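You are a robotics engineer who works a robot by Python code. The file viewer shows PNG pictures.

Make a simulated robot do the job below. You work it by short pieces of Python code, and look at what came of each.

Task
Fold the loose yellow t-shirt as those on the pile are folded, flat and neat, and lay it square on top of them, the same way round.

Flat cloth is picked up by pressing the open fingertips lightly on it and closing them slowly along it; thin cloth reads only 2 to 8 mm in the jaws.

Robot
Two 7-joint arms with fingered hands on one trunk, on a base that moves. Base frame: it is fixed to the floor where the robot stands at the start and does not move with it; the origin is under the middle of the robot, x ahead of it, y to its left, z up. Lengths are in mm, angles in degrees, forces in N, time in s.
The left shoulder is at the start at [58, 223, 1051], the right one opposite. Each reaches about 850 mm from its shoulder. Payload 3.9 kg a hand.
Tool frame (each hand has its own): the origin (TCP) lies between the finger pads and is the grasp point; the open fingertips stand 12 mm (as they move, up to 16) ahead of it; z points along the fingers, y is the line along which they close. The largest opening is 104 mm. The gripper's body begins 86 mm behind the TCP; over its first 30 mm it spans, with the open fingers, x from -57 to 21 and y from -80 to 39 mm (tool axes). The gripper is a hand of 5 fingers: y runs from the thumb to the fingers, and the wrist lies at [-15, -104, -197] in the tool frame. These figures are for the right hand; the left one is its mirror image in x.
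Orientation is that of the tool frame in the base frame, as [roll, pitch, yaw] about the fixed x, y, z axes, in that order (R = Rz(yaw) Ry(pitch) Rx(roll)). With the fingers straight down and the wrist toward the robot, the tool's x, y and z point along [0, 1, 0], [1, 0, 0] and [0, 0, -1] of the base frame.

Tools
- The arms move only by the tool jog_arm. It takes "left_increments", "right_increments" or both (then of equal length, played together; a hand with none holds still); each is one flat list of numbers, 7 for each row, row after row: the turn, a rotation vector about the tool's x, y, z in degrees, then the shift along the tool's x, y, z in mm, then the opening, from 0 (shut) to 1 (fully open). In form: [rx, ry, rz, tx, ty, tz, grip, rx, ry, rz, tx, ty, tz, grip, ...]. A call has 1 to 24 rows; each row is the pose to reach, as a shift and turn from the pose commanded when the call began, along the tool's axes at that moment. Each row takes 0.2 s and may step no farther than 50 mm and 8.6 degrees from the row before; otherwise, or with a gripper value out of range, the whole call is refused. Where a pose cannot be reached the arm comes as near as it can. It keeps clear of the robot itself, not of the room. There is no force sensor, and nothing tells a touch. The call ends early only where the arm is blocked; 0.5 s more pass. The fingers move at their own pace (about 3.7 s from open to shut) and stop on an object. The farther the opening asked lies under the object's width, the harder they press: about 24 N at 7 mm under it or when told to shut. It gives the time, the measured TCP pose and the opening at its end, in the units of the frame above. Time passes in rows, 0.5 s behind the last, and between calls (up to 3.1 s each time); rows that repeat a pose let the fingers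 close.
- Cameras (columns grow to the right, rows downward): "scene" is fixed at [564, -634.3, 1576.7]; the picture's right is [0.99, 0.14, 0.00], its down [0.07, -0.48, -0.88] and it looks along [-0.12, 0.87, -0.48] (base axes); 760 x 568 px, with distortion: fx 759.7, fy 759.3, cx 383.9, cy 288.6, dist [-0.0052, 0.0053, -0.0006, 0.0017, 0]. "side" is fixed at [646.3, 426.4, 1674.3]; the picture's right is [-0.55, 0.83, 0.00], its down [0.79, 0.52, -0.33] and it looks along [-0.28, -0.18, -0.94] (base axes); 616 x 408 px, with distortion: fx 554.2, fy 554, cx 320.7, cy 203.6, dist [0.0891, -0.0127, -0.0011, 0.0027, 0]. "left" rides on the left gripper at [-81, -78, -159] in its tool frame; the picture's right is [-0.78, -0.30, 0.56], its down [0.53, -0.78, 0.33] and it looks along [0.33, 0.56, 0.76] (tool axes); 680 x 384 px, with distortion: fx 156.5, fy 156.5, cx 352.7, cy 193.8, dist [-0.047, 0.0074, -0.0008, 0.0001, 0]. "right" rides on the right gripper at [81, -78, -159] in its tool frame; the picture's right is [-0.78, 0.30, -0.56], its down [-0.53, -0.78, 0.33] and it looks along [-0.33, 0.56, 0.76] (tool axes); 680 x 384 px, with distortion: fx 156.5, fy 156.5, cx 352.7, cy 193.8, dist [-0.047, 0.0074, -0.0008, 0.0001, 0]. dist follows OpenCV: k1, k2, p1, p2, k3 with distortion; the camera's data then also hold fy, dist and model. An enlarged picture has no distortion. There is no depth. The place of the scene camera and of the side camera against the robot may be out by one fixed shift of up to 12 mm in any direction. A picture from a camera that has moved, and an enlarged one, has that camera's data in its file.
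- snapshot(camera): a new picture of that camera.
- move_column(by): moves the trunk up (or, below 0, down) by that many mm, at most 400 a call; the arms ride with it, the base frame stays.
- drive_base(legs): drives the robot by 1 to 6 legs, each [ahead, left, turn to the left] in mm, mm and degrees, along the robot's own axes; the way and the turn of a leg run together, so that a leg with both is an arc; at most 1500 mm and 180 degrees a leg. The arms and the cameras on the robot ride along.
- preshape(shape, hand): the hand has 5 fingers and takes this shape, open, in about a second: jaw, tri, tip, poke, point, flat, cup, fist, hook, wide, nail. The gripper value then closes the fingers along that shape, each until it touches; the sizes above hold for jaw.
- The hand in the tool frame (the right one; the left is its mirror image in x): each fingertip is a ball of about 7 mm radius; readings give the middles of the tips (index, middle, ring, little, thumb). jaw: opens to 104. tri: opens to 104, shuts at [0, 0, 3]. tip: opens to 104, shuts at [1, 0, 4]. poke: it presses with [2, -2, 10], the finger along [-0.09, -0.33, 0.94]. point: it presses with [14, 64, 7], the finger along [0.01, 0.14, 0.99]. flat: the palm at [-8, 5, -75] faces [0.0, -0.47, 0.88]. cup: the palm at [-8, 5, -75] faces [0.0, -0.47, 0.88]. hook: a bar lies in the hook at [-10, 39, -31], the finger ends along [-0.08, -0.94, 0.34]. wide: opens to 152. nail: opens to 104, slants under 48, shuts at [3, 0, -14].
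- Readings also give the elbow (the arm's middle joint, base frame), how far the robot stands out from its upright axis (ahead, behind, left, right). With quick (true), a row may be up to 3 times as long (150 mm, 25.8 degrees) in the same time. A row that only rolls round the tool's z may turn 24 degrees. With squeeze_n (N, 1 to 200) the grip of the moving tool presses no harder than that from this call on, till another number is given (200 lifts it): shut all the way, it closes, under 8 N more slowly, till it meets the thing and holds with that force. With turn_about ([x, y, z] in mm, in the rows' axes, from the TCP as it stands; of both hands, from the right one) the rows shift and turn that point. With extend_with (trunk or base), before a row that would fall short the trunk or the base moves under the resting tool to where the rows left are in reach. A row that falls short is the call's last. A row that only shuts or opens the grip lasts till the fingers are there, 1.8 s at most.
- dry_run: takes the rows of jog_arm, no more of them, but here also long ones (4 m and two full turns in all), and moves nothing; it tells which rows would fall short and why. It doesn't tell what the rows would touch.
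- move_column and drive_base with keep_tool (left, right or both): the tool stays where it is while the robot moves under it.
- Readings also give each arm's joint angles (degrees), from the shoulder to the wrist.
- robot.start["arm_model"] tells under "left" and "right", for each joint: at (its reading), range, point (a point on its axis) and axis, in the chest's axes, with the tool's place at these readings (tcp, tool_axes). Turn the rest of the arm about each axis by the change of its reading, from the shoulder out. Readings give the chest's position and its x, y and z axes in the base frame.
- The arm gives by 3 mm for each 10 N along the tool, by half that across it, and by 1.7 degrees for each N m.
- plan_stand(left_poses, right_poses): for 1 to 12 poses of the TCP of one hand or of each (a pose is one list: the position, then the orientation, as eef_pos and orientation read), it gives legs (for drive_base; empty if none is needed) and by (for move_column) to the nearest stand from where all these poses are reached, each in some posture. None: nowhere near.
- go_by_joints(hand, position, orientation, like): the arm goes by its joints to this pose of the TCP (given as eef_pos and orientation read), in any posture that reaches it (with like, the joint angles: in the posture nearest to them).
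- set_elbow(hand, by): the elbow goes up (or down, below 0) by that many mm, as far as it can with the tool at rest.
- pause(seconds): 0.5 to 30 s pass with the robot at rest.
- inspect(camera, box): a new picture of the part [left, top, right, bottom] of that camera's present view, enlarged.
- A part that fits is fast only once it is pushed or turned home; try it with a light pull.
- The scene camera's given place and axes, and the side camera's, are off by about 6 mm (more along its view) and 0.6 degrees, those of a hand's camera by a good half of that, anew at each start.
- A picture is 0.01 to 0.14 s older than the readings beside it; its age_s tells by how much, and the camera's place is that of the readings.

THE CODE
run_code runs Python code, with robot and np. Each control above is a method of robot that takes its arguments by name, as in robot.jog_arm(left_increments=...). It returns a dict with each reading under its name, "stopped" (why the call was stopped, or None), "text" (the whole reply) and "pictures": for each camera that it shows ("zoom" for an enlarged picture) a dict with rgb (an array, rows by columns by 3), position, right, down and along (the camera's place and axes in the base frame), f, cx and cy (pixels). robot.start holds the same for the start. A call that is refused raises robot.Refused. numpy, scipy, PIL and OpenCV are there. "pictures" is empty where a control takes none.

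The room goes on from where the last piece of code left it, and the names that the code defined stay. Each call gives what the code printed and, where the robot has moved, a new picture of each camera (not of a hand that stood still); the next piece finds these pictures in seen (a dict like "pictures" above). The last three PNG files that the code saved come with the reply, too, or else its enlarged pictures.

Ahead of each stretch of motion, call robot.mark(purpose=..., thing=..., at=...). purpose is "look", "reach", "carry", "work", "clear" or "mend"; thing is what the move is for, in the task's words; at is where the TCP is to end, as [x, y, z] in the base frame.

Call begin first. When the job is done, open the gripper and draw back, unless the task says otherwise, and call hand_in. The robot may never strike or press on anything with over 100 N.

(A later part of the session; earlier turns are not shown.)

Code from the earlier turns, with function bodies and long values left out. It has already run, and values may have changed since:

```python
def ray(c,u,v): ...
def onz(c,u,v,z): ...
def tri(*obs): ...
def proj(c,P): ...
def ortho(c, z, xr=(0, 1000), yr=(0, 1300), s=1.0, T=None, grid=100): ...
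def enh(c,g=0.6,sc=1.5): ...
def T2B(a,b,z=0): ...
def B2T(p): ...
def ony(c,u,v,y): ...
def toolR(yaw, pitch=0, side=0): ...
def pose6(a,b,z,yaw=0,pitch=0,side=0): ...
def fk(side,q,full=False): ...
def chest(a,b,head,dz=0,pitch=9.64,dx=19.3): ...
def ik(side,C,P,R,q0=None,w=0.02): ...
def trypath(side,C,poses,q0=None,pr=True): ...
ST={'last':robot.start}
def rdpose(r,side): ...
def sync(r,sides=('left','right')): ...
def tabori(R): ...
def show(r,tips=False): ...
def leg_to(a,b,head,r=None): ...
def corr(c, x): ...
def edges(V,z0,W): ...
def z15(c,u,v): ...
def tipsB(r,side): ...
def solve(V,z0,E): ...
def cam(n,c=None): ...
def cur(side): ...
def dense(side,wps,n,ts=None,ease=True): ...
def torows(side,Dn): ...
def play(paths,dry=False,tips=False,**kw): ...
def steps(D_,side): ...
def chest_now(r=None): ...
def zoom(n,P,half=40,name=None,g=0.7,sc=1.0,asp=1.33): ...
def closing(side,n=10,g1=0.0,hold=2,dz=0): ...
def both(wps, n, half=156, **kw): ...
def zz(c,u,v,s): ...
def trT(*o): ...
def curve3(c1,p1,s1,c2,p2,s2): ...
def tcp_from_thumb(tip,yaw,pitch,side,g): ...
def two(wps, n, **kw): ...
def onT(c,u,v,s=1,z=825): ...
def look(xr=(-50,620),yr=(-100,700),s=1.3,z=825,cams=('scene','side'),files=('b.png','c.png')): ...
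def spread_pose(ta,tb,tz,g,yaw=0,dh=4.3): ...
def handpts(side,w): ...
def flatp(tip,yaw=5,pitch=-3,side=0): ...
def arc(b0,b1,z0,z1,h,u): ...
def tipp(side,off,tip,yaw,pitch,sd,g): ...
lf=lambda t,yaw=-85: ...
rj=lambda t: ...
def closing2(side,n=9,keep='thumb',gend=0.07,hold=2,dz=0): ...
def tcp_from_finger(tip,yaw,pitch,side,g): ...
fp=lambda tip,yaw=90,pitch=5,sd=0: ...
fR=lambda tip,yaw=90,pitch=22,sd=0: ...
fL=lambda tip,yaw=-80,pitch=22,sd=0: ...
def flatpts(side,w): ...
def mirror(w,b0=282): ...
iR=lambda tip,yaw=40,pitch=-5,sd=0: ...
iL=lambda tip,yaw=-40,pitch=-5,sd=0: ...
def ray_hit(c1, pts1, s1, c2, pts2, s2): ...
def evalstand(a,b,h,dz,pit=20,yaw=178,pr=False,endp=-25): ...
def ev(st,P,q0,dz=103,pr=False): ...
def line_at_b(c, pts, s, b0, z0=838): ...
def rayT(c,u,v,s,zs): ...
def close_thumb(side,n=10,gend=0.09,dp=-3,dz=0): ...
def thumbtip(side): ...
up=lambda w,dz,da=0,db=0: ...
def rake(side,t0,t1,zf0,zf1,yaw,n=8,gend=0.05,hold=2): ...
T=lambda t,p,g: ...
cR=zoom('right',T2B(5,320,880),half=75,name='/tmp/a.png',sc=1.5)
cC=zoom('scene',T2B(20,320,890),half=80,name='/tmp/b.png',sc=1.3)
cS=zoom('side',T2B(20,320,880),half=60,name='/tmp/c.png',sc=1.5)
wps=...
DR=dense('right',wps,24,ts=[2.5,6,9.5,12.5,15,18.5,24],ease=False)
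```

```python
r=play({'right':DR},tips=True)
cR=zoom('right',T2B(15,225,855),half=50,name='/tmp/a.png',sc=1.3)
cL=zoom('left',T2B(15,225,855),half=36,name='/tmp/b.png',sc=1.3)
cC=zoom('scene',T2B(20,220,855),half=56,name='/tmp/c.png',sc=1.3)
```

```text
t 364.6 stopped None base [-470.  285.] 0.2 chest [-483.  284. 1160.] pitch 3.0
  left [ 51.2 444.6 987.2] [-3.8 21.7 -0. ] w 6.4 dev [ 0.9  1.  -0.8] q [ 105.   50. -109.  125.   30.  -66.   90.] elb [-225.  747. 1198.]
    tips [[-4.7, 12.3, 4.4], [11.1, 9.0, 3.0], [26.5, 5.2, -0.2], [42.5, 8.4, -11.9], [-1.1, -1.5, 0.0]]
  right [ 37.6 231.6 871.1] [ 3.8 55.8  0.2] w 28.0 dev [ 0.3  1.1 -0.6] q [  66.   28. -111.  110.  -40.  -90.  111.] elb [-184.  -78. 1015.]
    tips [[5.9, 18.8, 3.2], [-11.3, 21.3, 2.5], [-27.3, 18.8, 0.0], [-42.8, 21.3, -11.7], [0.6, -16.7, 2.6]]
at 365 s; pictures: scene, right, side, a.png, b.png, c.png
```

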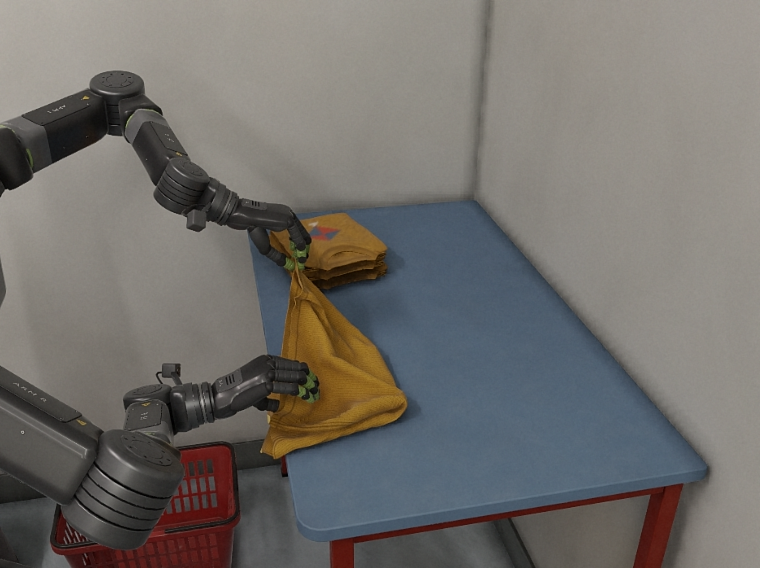

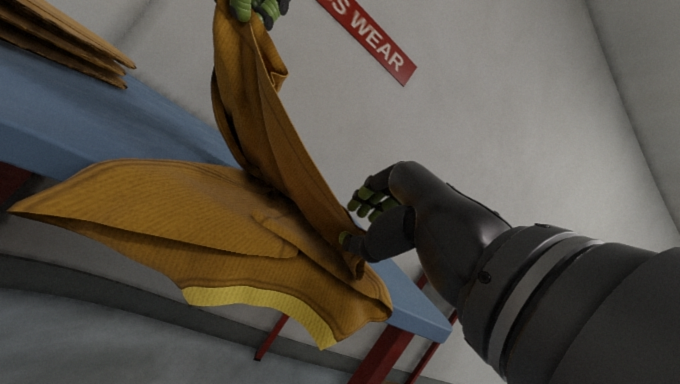

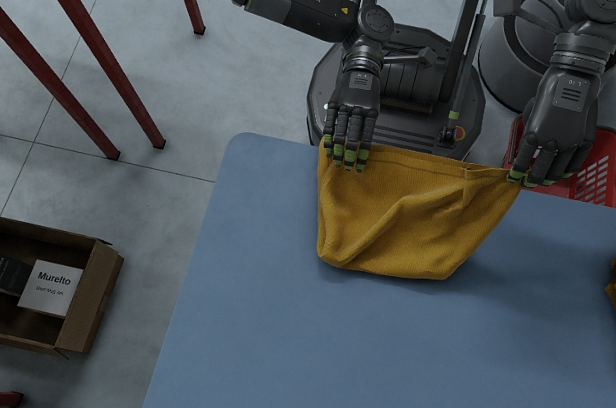

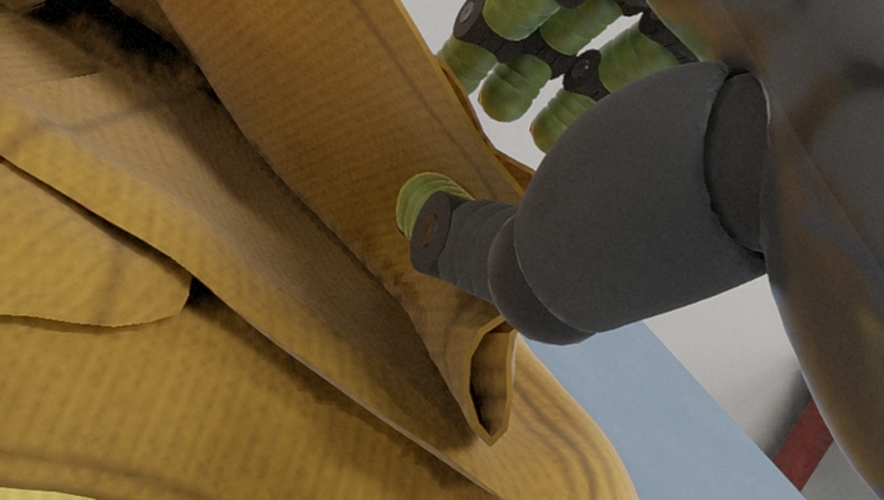

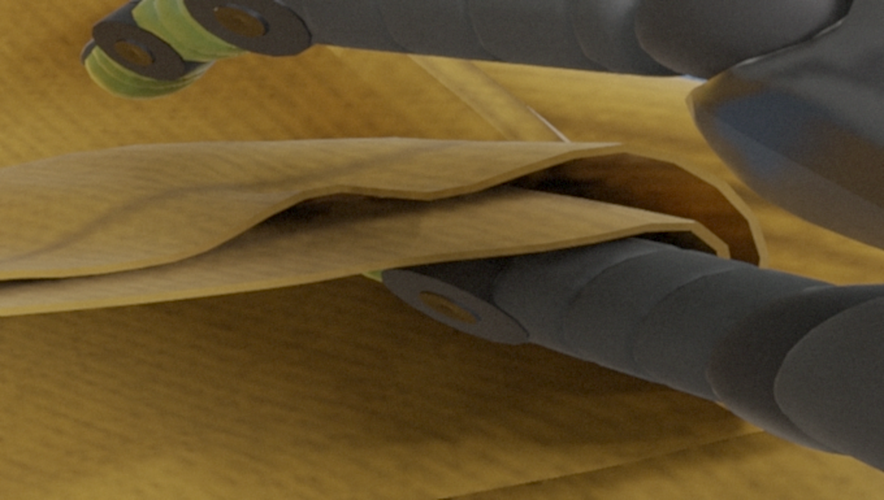

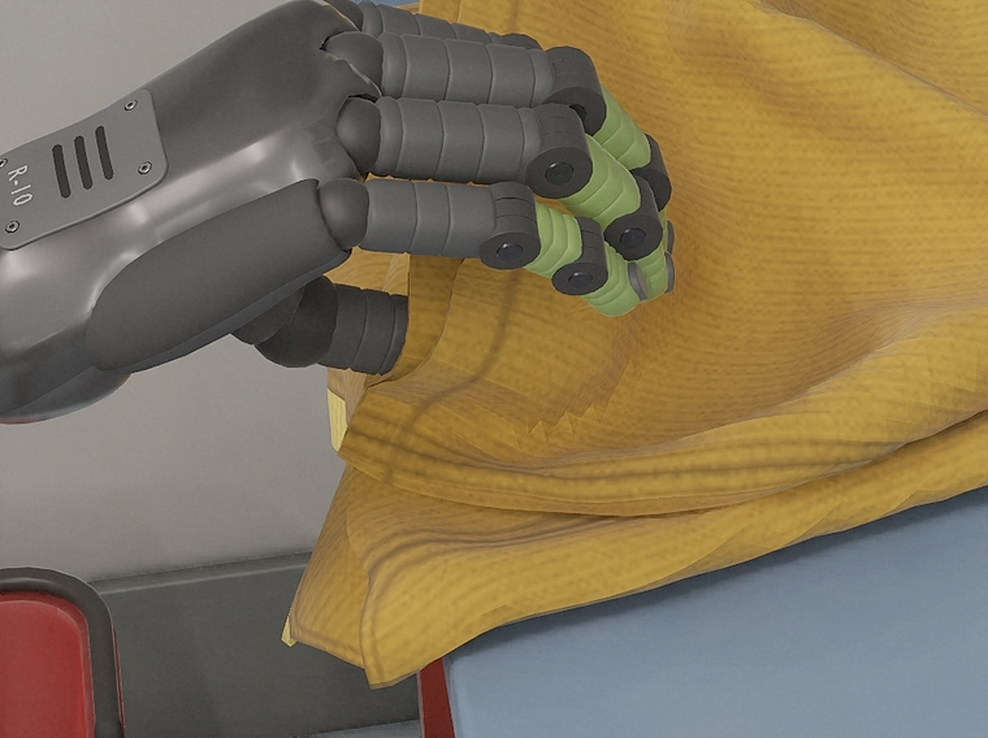

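```python
print('corner',trT(zz(cR,490,443,1.3),zz(cC,345,458,1.3)),B2T(tipsB(ST['last'],'right')[4]))
DR=dense('right',[T((24,215,855),54,0.16),T((21,207,856),52,0.10)],5,ease=False)
w=T((21,207,857),52,0.05);w[6]=0
DR=np.vstack([DR,[w]*3])
r=play({'right':DR},tips=True,squeeze_n=18)
cR=zoom('right',T2B(15,205,855),half=50,name='/tmp/a.png',sc=1.3)
cC=zoom('scene',T2B(20,205,855),half=56,name='/tmp/c.png',sc=1.3)
```

```text
corner (array([-17.9, 213.5, 838.4]), [2.2, 2.2]) [ 30.32721724 231.73581034 855.82740809]
t 370.5 stopped None base [-470.  285.] 0.2 chest [-483.  284. 1160.] pitch 3.0
  left [ 51.1 444.5 987.2] [-3.8 21.7 -0. ] w 6.4 dev [ 0.9  0.8 -0.8] q [ 105.   50. -109.  125.   30.  -66.   90.] elb [-225.  747. 1198.]
    tips [[-4.7, 12.3, 4.4], [11.1, 9.0, 3.0], [26.5, 5.2, -0.2], [42.5, 8.4, -11.9], [-1.1, -1.5, 0.0]]
  right [ 25.8 207.7 866.4] [ 3.9 51.9  0.2] w 0.0 dev [ 0.7  0.8 -0.4] q [  66.   33. -111.  115.  -38.  -88.  110.] elb [-195. -103. 1021.]
    tips [[6.0, 5.8, 4.5], [-11.4, 3.3, 5.7], [-26.6, -0.6, 1.3], [-43.3, 2.2, -12.2], [0.8, -7.8, 5.1]]
at 371 s; pictures: scene, right, side, a.png, c.png
```

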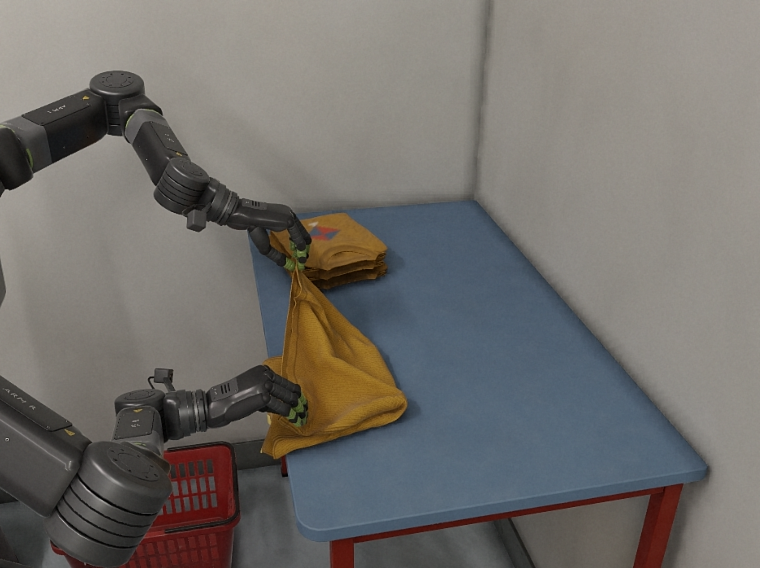

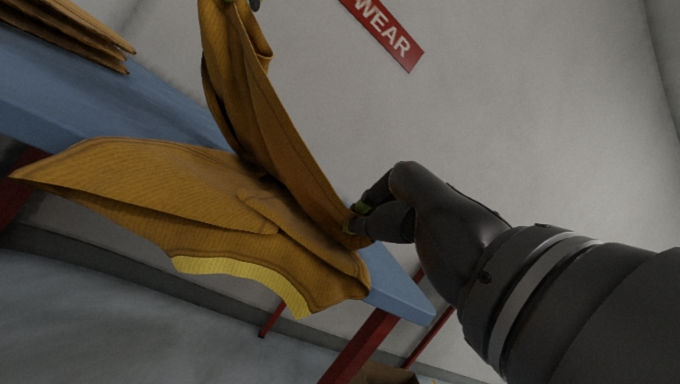

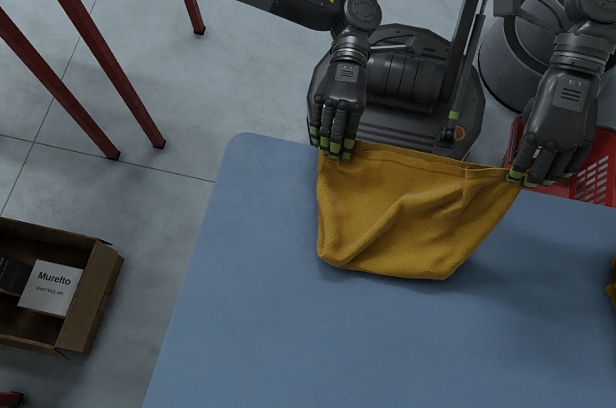

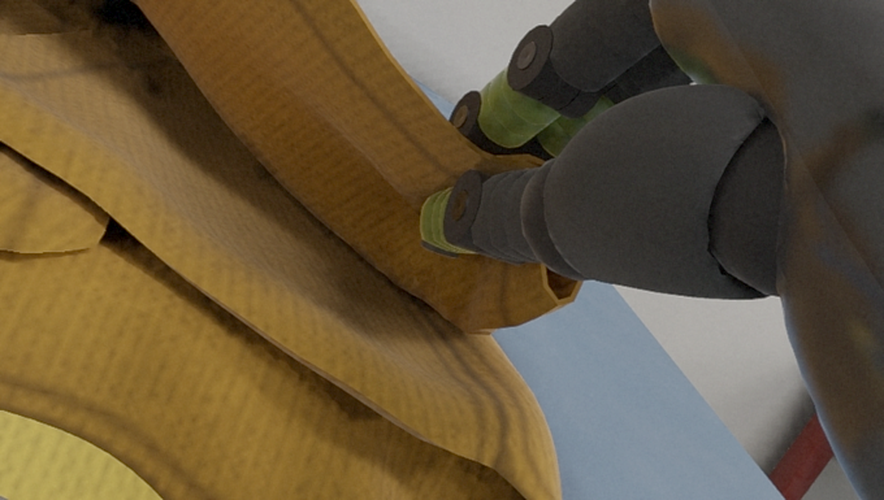

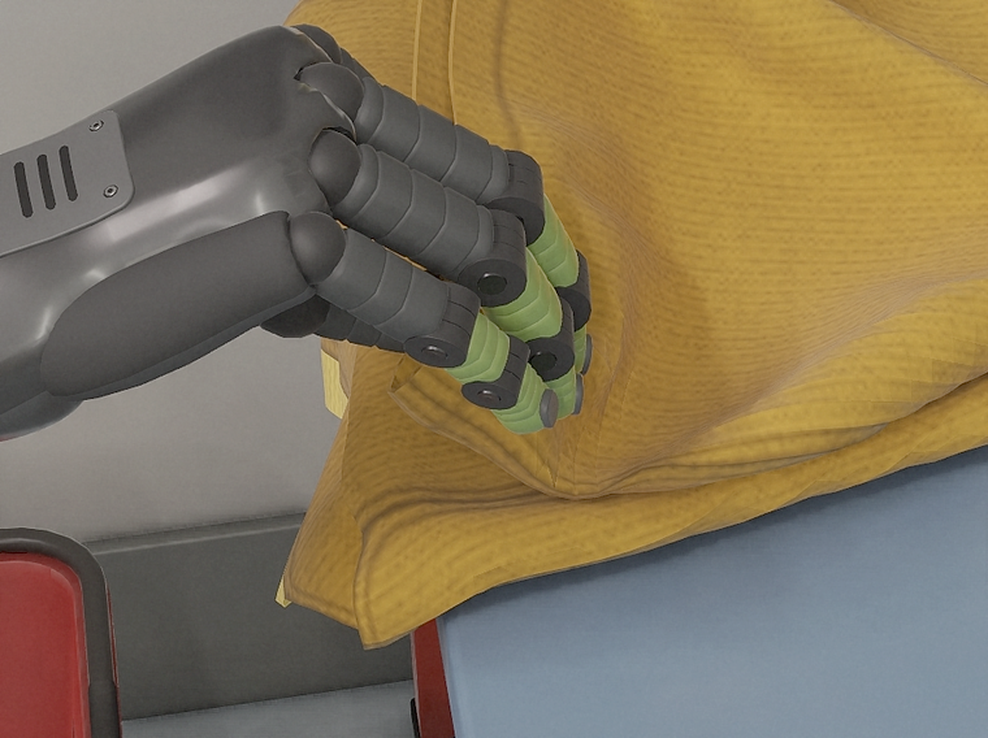

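```python
wR=[(45,175,960,4,40,0,0),(55,153,1060,4,28,0,0),(20,152,1190,4,22,0,0),(-55,152,1255,4,22,0,0)]
wL=[(55,436,1010,-4,24,0,0),(58,421,1065,-4,24,0,0),(20,421,1190,-4,22,0,0),(-55,421,1255,-4,22,0,0)]
ts=[6,11,17,24]
DR=dense('right',wR,24,ts=ts);DL=dense('left',wL,24,ts=ts)
print(steps(DR,'right'),steps(DL,'left'),np.linalg.norm(DR[:,:3]-DL[:,:3],axis=1).round())
r=play({'left':DL,'right':DR},dry=True)
```

```text
(np.float64(31.0), np.float64(3.2)) (np.float64(31.5), np.float64(0.6)) [266. 266. 265. 265. 265. 265. 266. 267. 267. 268. 268. 268. 269. 269.
 269. 269. 269. 269. 269. 269. 269. 269. 269. 269.]
every row is in reach
left fingertips at the last pose, as now bent (base frame): [[182.0, 429.0, 1255.0], [175.0, 443.0, 1255.0], [166.0, 458.0, 1257.0], [160.0, 471.0, 1269.0], [167.0, 430.0, 1254.0]]
right fingertips at the last pose, as now bent (base frame): [[267.0, 185.0, 1252.0], [271.0, 169.0, 1251.0], [274.0, 154.0, 1254.0], [278.0, 138.0, 1267.0], [260.0, 176.0, 1248.0]]
at 374 s; pictures: scene, side
```

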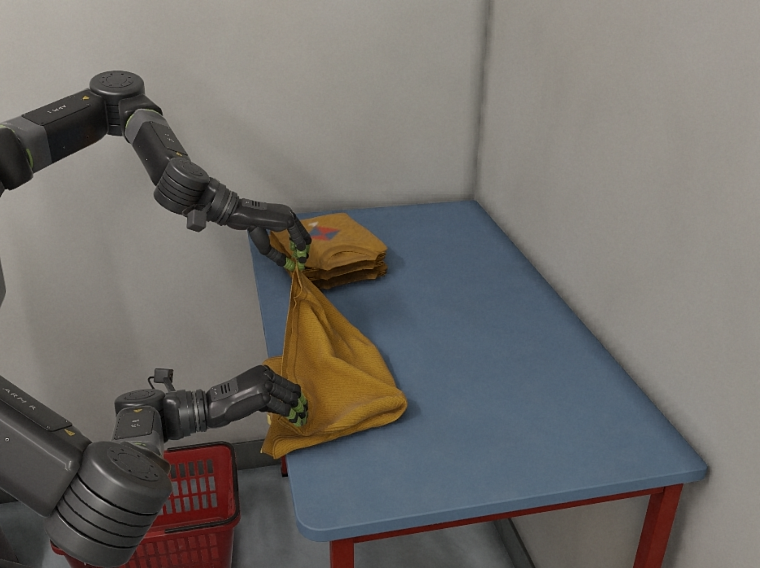

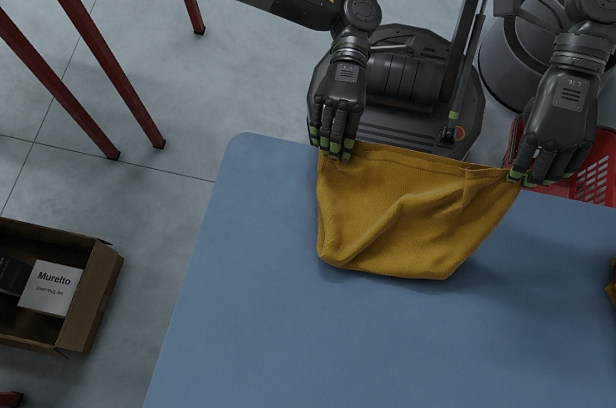

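```python
robot.mark(purpose='mend',thing='yellow t-shirt (open it out again by the hem)',at=[float(x) for x in T2B(-55,154,1255)])
DR=dense('right',[(45,175,960,4,40,0,0),(60,155,1060,4,28,0,0)],12,ts=[6,12]);DL=dense('left',[(57,436,1010,-4,24,0,0),(62,420,1062,-4,24,0,0)],12,ts=[6,12])
r=play({'left':DL,'right':DR},tips=True)
cS=zoom('left',T2B(60,200,1020),half=90,name='/tmp/a.png',sc=1.3)
cS=zoom('right',T2B(60,380,1020),half=90,name='/tmp/b.png',sc=1.3)
```

```text
t 377.1 stopped None base [-470.  285.] 0.2 chest [-483.  284. 1159.] pitch 3.0
  left [  63.   419.4 1061.7] [-3.9 24.   0.3] w 6.4 dev [ 1.1 -0.2 -0.3] q [ 112.   46. -104.  122.   40.  -69.   86.] elb [-215.  729. 1234.]
    tips [[-4.7, 12.3, 4.4], [11.1, 9.0, 3.0], [26.5, 5.2, -0.2], [42.5, 8.4, -11.9], [-1.1, -1.5, 0.0]]
  right [  61.6  155.6 1059.8] [ 3.9 28.   0.3] w 0.0 dev [ 1.3  1.1 -0.2] q [100.  47. -92. 125.  31. -75.  83.] elb [-207. -164. 1184.]
    tips [[4.2, 5.6, 5.2], [-12.2, 1.3, 4.4], [-26.6, -0.6, 1.3], [-43.3, 2.2, -12.2], [-1.3, -6.1, 3.8]]
at 378 s; pictures: scene, right, left, side, a.png, b.png
```

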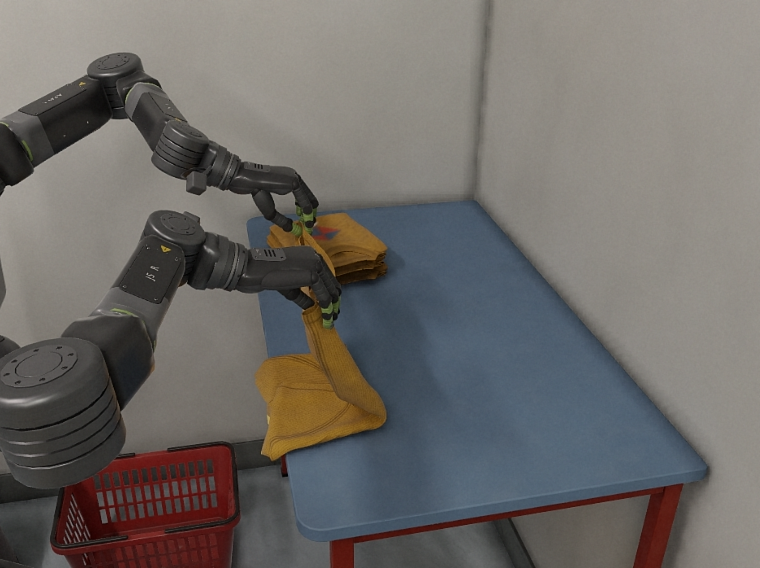

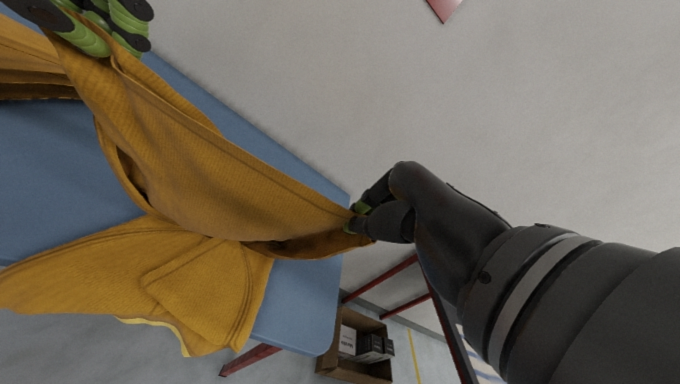

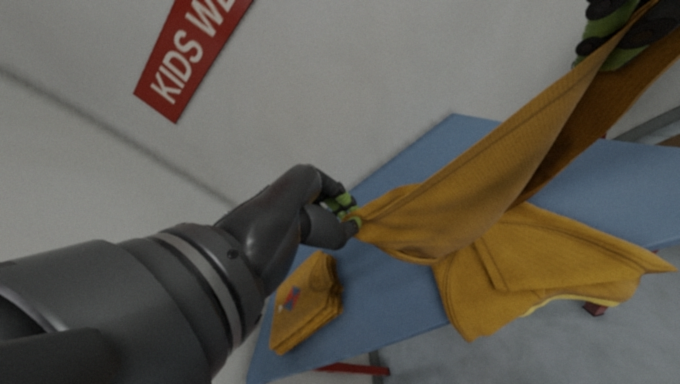

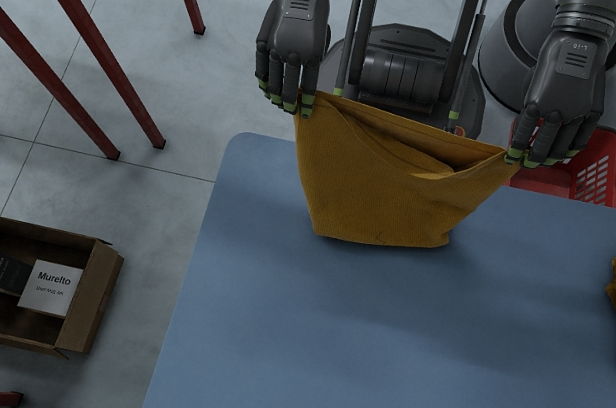

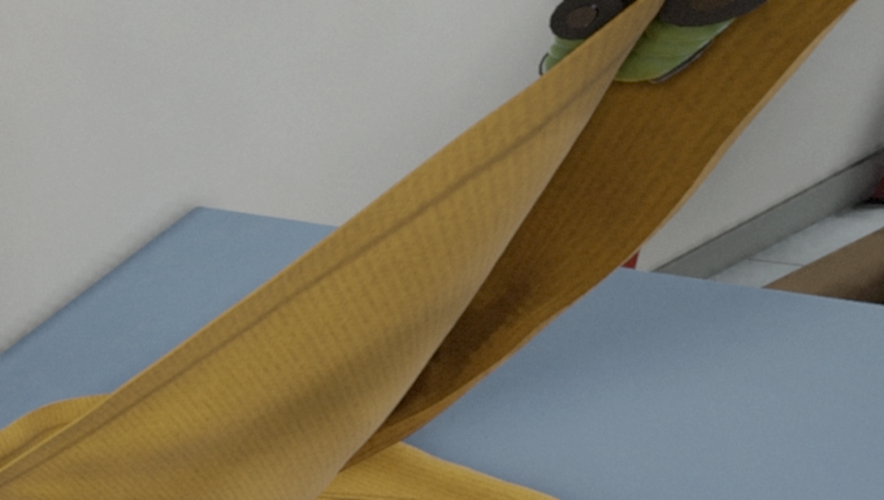

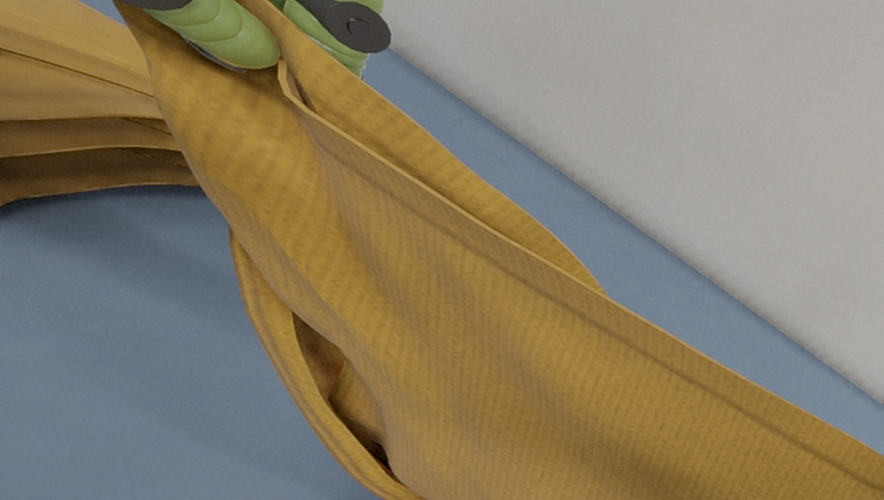

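```python
DR=dense('right',[(45,155,1190,4,22,0,0),(-55,155,1275,4,22,0,0)],12,ts=[5.5,12]);DL=dense('left',[(45,420,1190,-4,22,0,0),(-55,420,1275,-4,22,0,0)],12,ts=[5.5,12])
print(steps(DR,'right'))
r=play({'left':DL,'right':DR},tips=True)
cS=zoom('scene',T2B(-55,290,1000),half=190,name='/tmp/a.png',sc=1.3)
cS=zoom('side',T2B(-55,290,950),half=130,name='/tmp/b.png',sc=1.5)
```

```text
(np.float64(26.4), np.float64(1.4))
t 383.7 stopped None base [-470.  285.] 0.2 chest [-484.  284. 1159.] pitch 3.0
  left [ -54.7  419.9 1274.8] [-3.9 22.2  0. ] w 6.4 dev [ 0.3 -0.  -0.2] q [140.  47. -87. 121.  81. -86.  72.] elb [-284.  732. 1334.]
    tips [[-4.7, 12.3, 4.4], [11.1, 9.0, 3.0], [26.5, 5.2, -0.2], [42.5, 8.4, -11.9], [-1.1, -1.5, 0.0]]
  right [ -54.7  154.6 1274.7] [ 4.1 21.9 -0.1] w 0.0 dev [ 0.4 -0.3 -0.3] q [129.  44. -73. 120.  77. -95.  71.] elb [-245. -153. 1307.]
    tips [[4.2, 5.6, 5.2], [-12.2, 1.3, 4.4], [-26.6, -0.6, 1.3], [-43.3, 2.2, -12.2], [-1.3, -6.1, 3.8]]
at 384 s; pictures: scene, right, left, side, a.png, b.png
```

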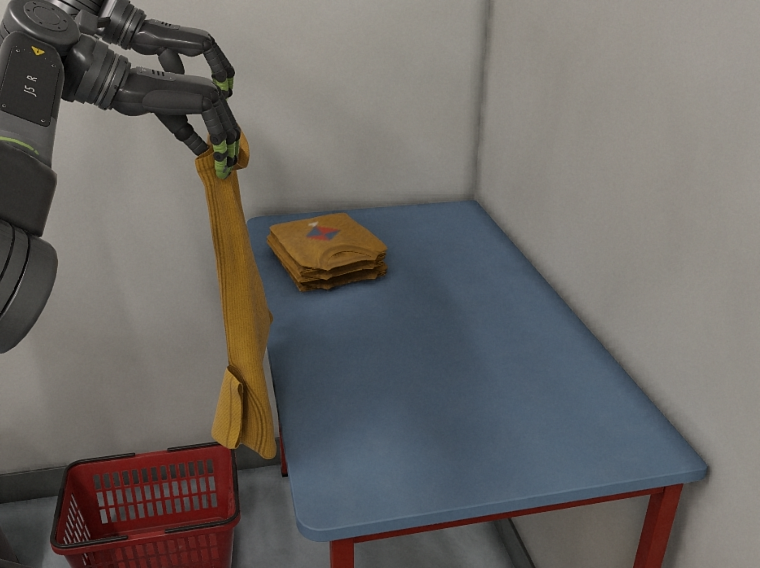

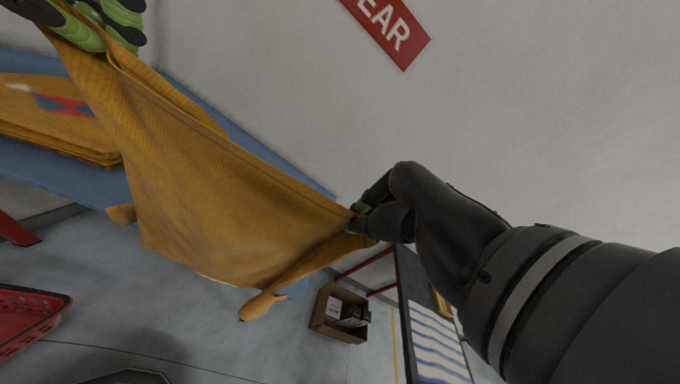

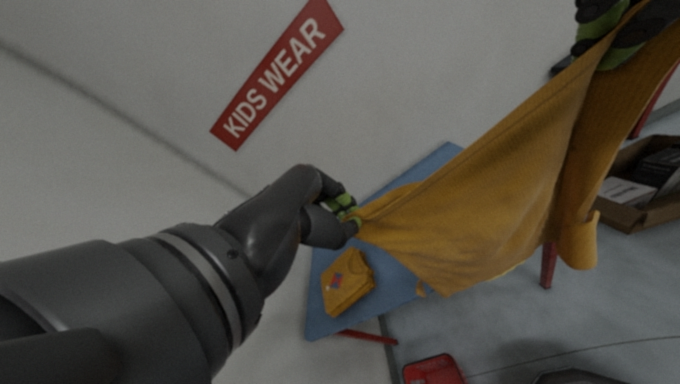

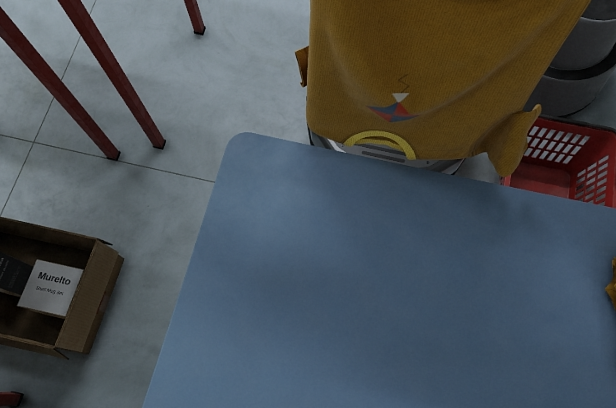

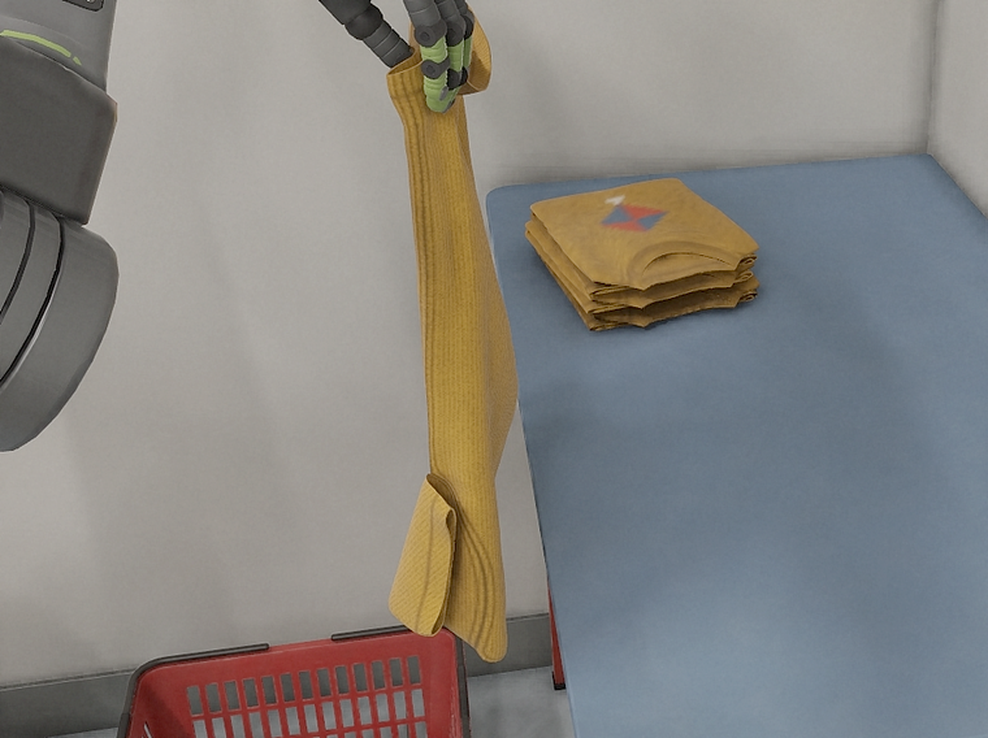

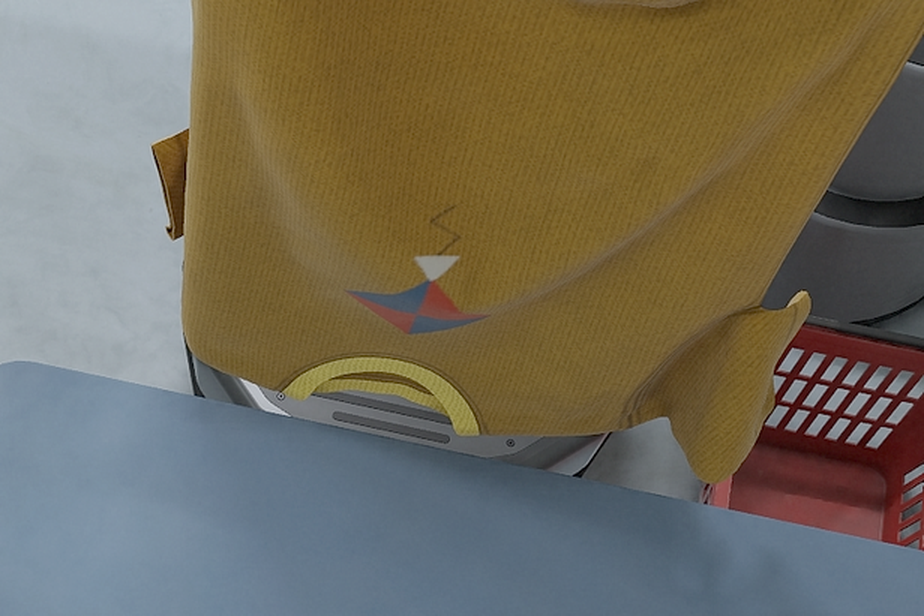

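```python
DR=dense('right',[(0,160,1120,4,18,0,0),(70,163,1000,4,10,0,0),(165,163,935,4,0,0,0)],17,ts=[6.5,12,17]);DL=dense('left',[(0,425,1120,-4,18,0,0),(70,428,1000,-4,10,0,0),(165,428,935,-4,0,0,0)],17,ts=[6.5,12,17])
print(steps(DR,'right'))
robot.mark(purpose='mend',thing='yellow t-shirt (lay it flat, print down)',at=[float(x) for x in T2B(440,163,935)])
r=play({'left':DL,'right':DR})
cS=zoom('scene',T2B(0,290,780),half=150,name='/tmp/a.png',sc=1.3)
```

```text
(np.float64(33.2), np.float64(2.0))
t 388.2 stopped None base [-470.  285.] 0.2 chest [-481.  284. 1159.] pitch 3.1
  left [166.2 427.9 934.7] [-4.2 -0.  -0.2] w 6.4 dev [ 1.1  0.3 -0.3] q [ 101.   30. -108.   80.   69.  -53.   56.] elb [-155.  657. 1193.]
  right [165.6 163.8 934.3] [ 4.2 -0.1 -0.1] w 0.0 dev [ 0.3  0.9 -0.7] q [ 93.  29. -95.  79.  61. -62.  55.] elb [-147.  -79. 1158.]
at 388 s; pictures: scene, right, left, side, a.png
```

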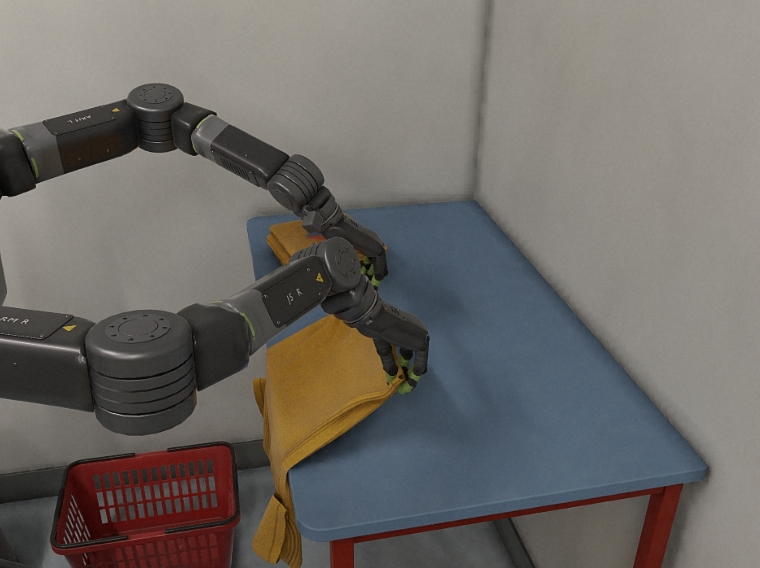

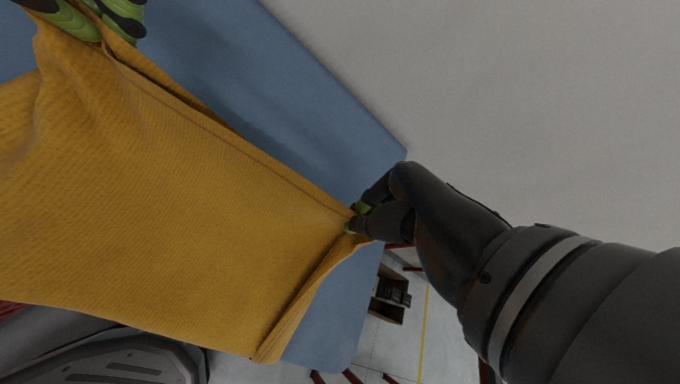

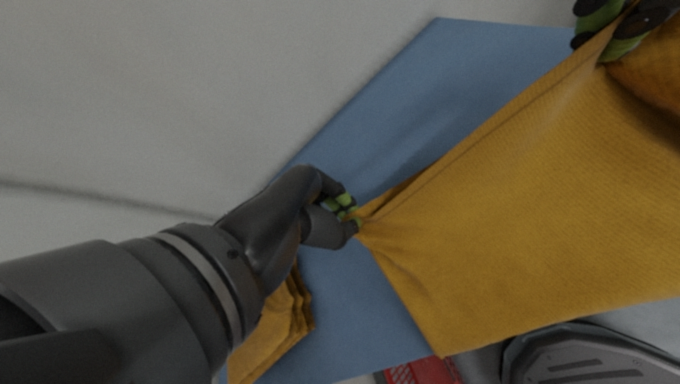

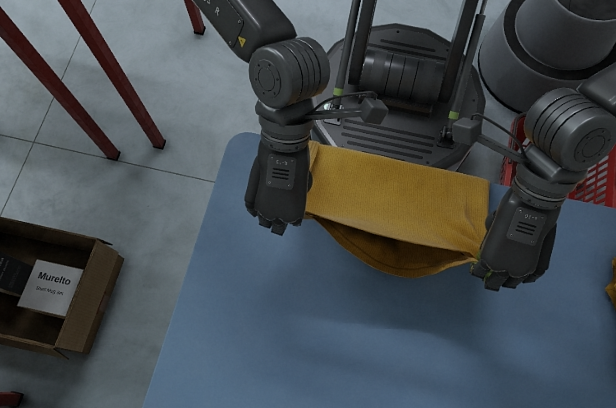

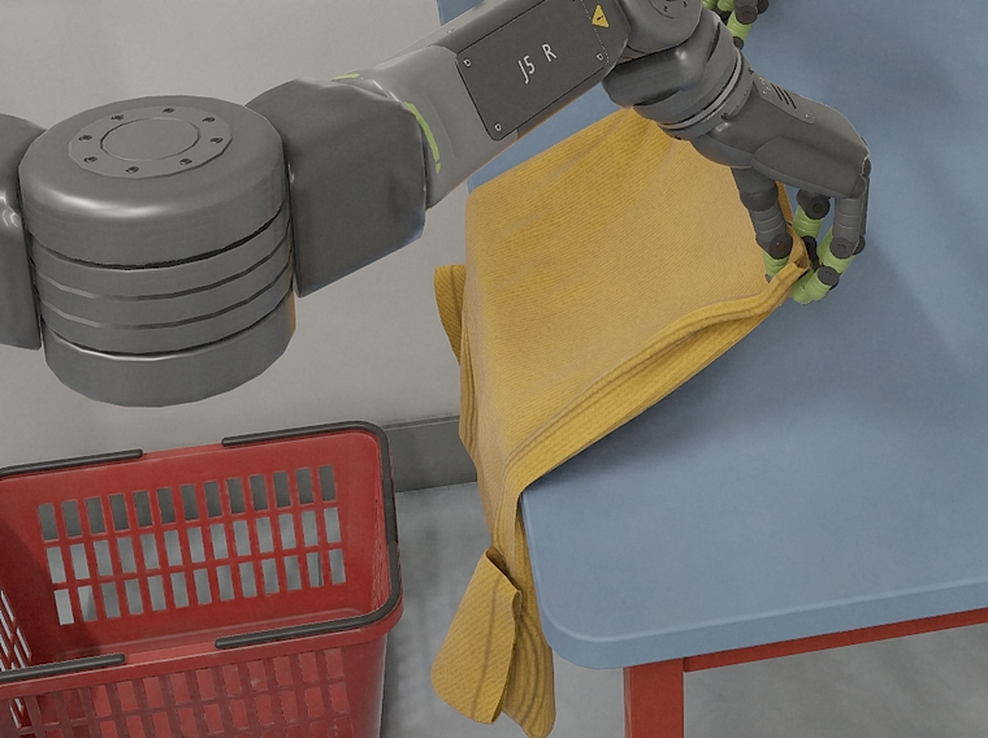

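```python
r=robot.drive_base(legs=[leg_to(-195,288,0)]);sync(r);show(r)
o=look(xr=(-60,560),yr=(-20,620),s=1.5,z=826,cams=('side','scene'),files=('/tmp/a.png','/tmp/b.png'))
```

```text
t 393.8 stopped None base [-194.  288.] -0.5 chest [-208.  286. 1159.] pitch 3.1
  left [440.4 426.9 934.9] [-4.5  0.1 -0.2] w 6.4 dev [0. 0. 0.] q [ 101.   30. -108.   80.   68.  -53.   57.] elb [ 121.  657. 1193.]
  right [439.3 162.3 935. ] [ 3.9 -0.   0. ] w 0.0 dev [0. 0. 0.] q [ 93.  29. -95.  79.  61. -61.  55.] elb [ 125.  -79. 1158.]
at 394 s; pictures: scene, right, left, side, a.png, b.png
```

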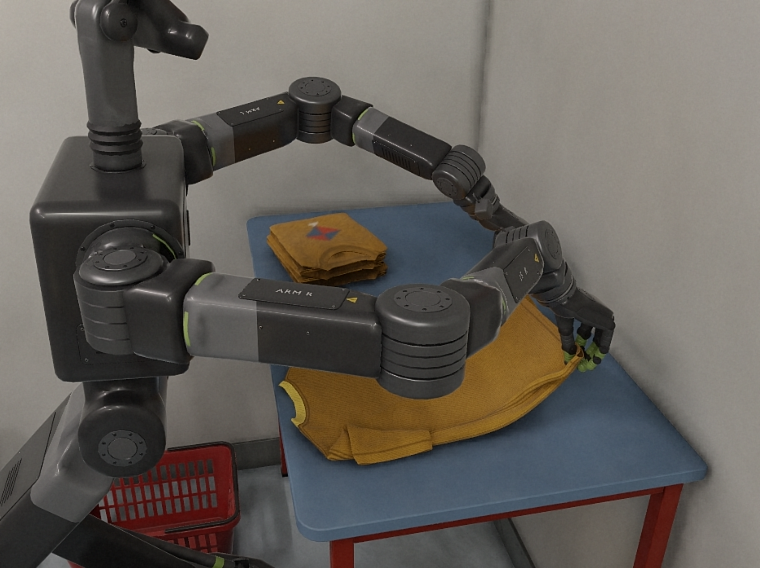

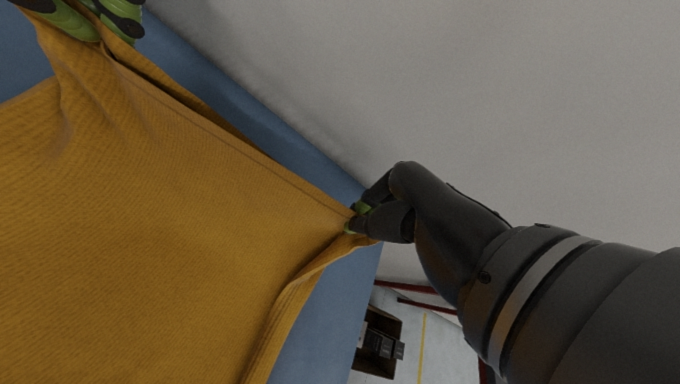

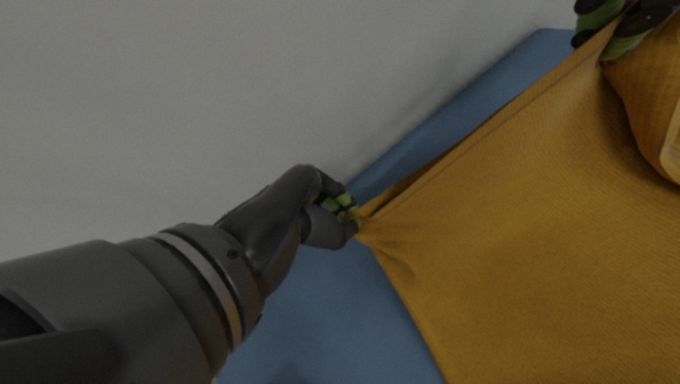

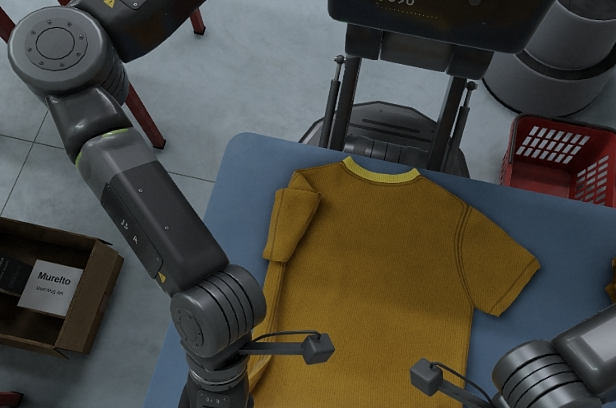

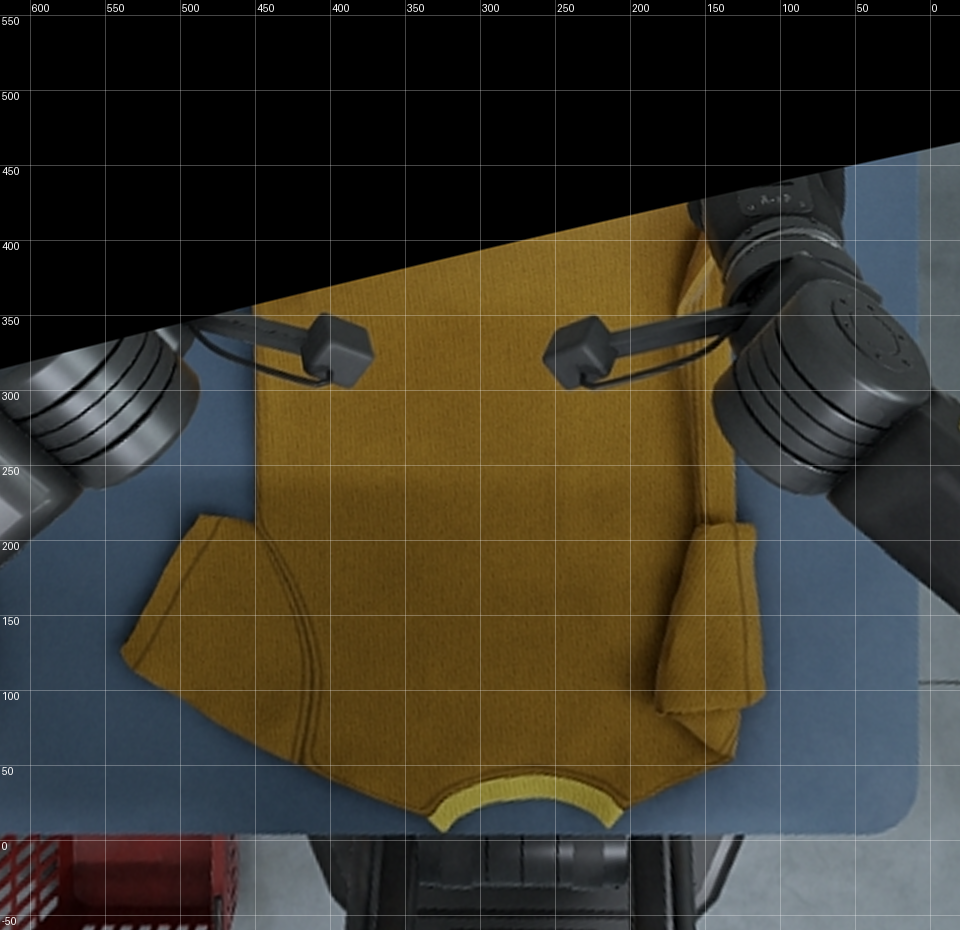

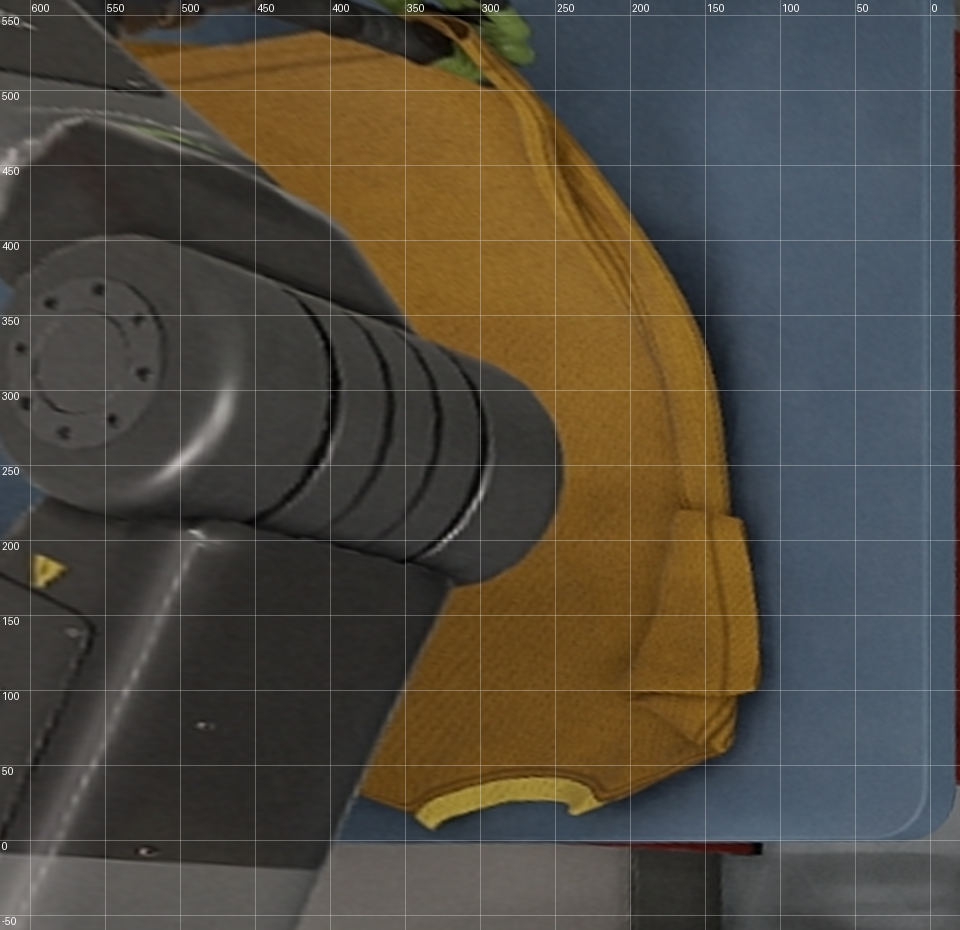

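```python
c1=zoom('right',T2B(438,420,930),half=40,name='/tmp/a.png',sc=1.3)
c2=zoom('left',T2B(438,427,930),half=36,name='/tmp/b.png',sc=1.3)
c3=zoom('scene',T2B(420,163,920),half=50,name='/tmp/c.png',sc=1.3)
```

```text
at 394 s; pictures: a.png, b.png, c.png
```

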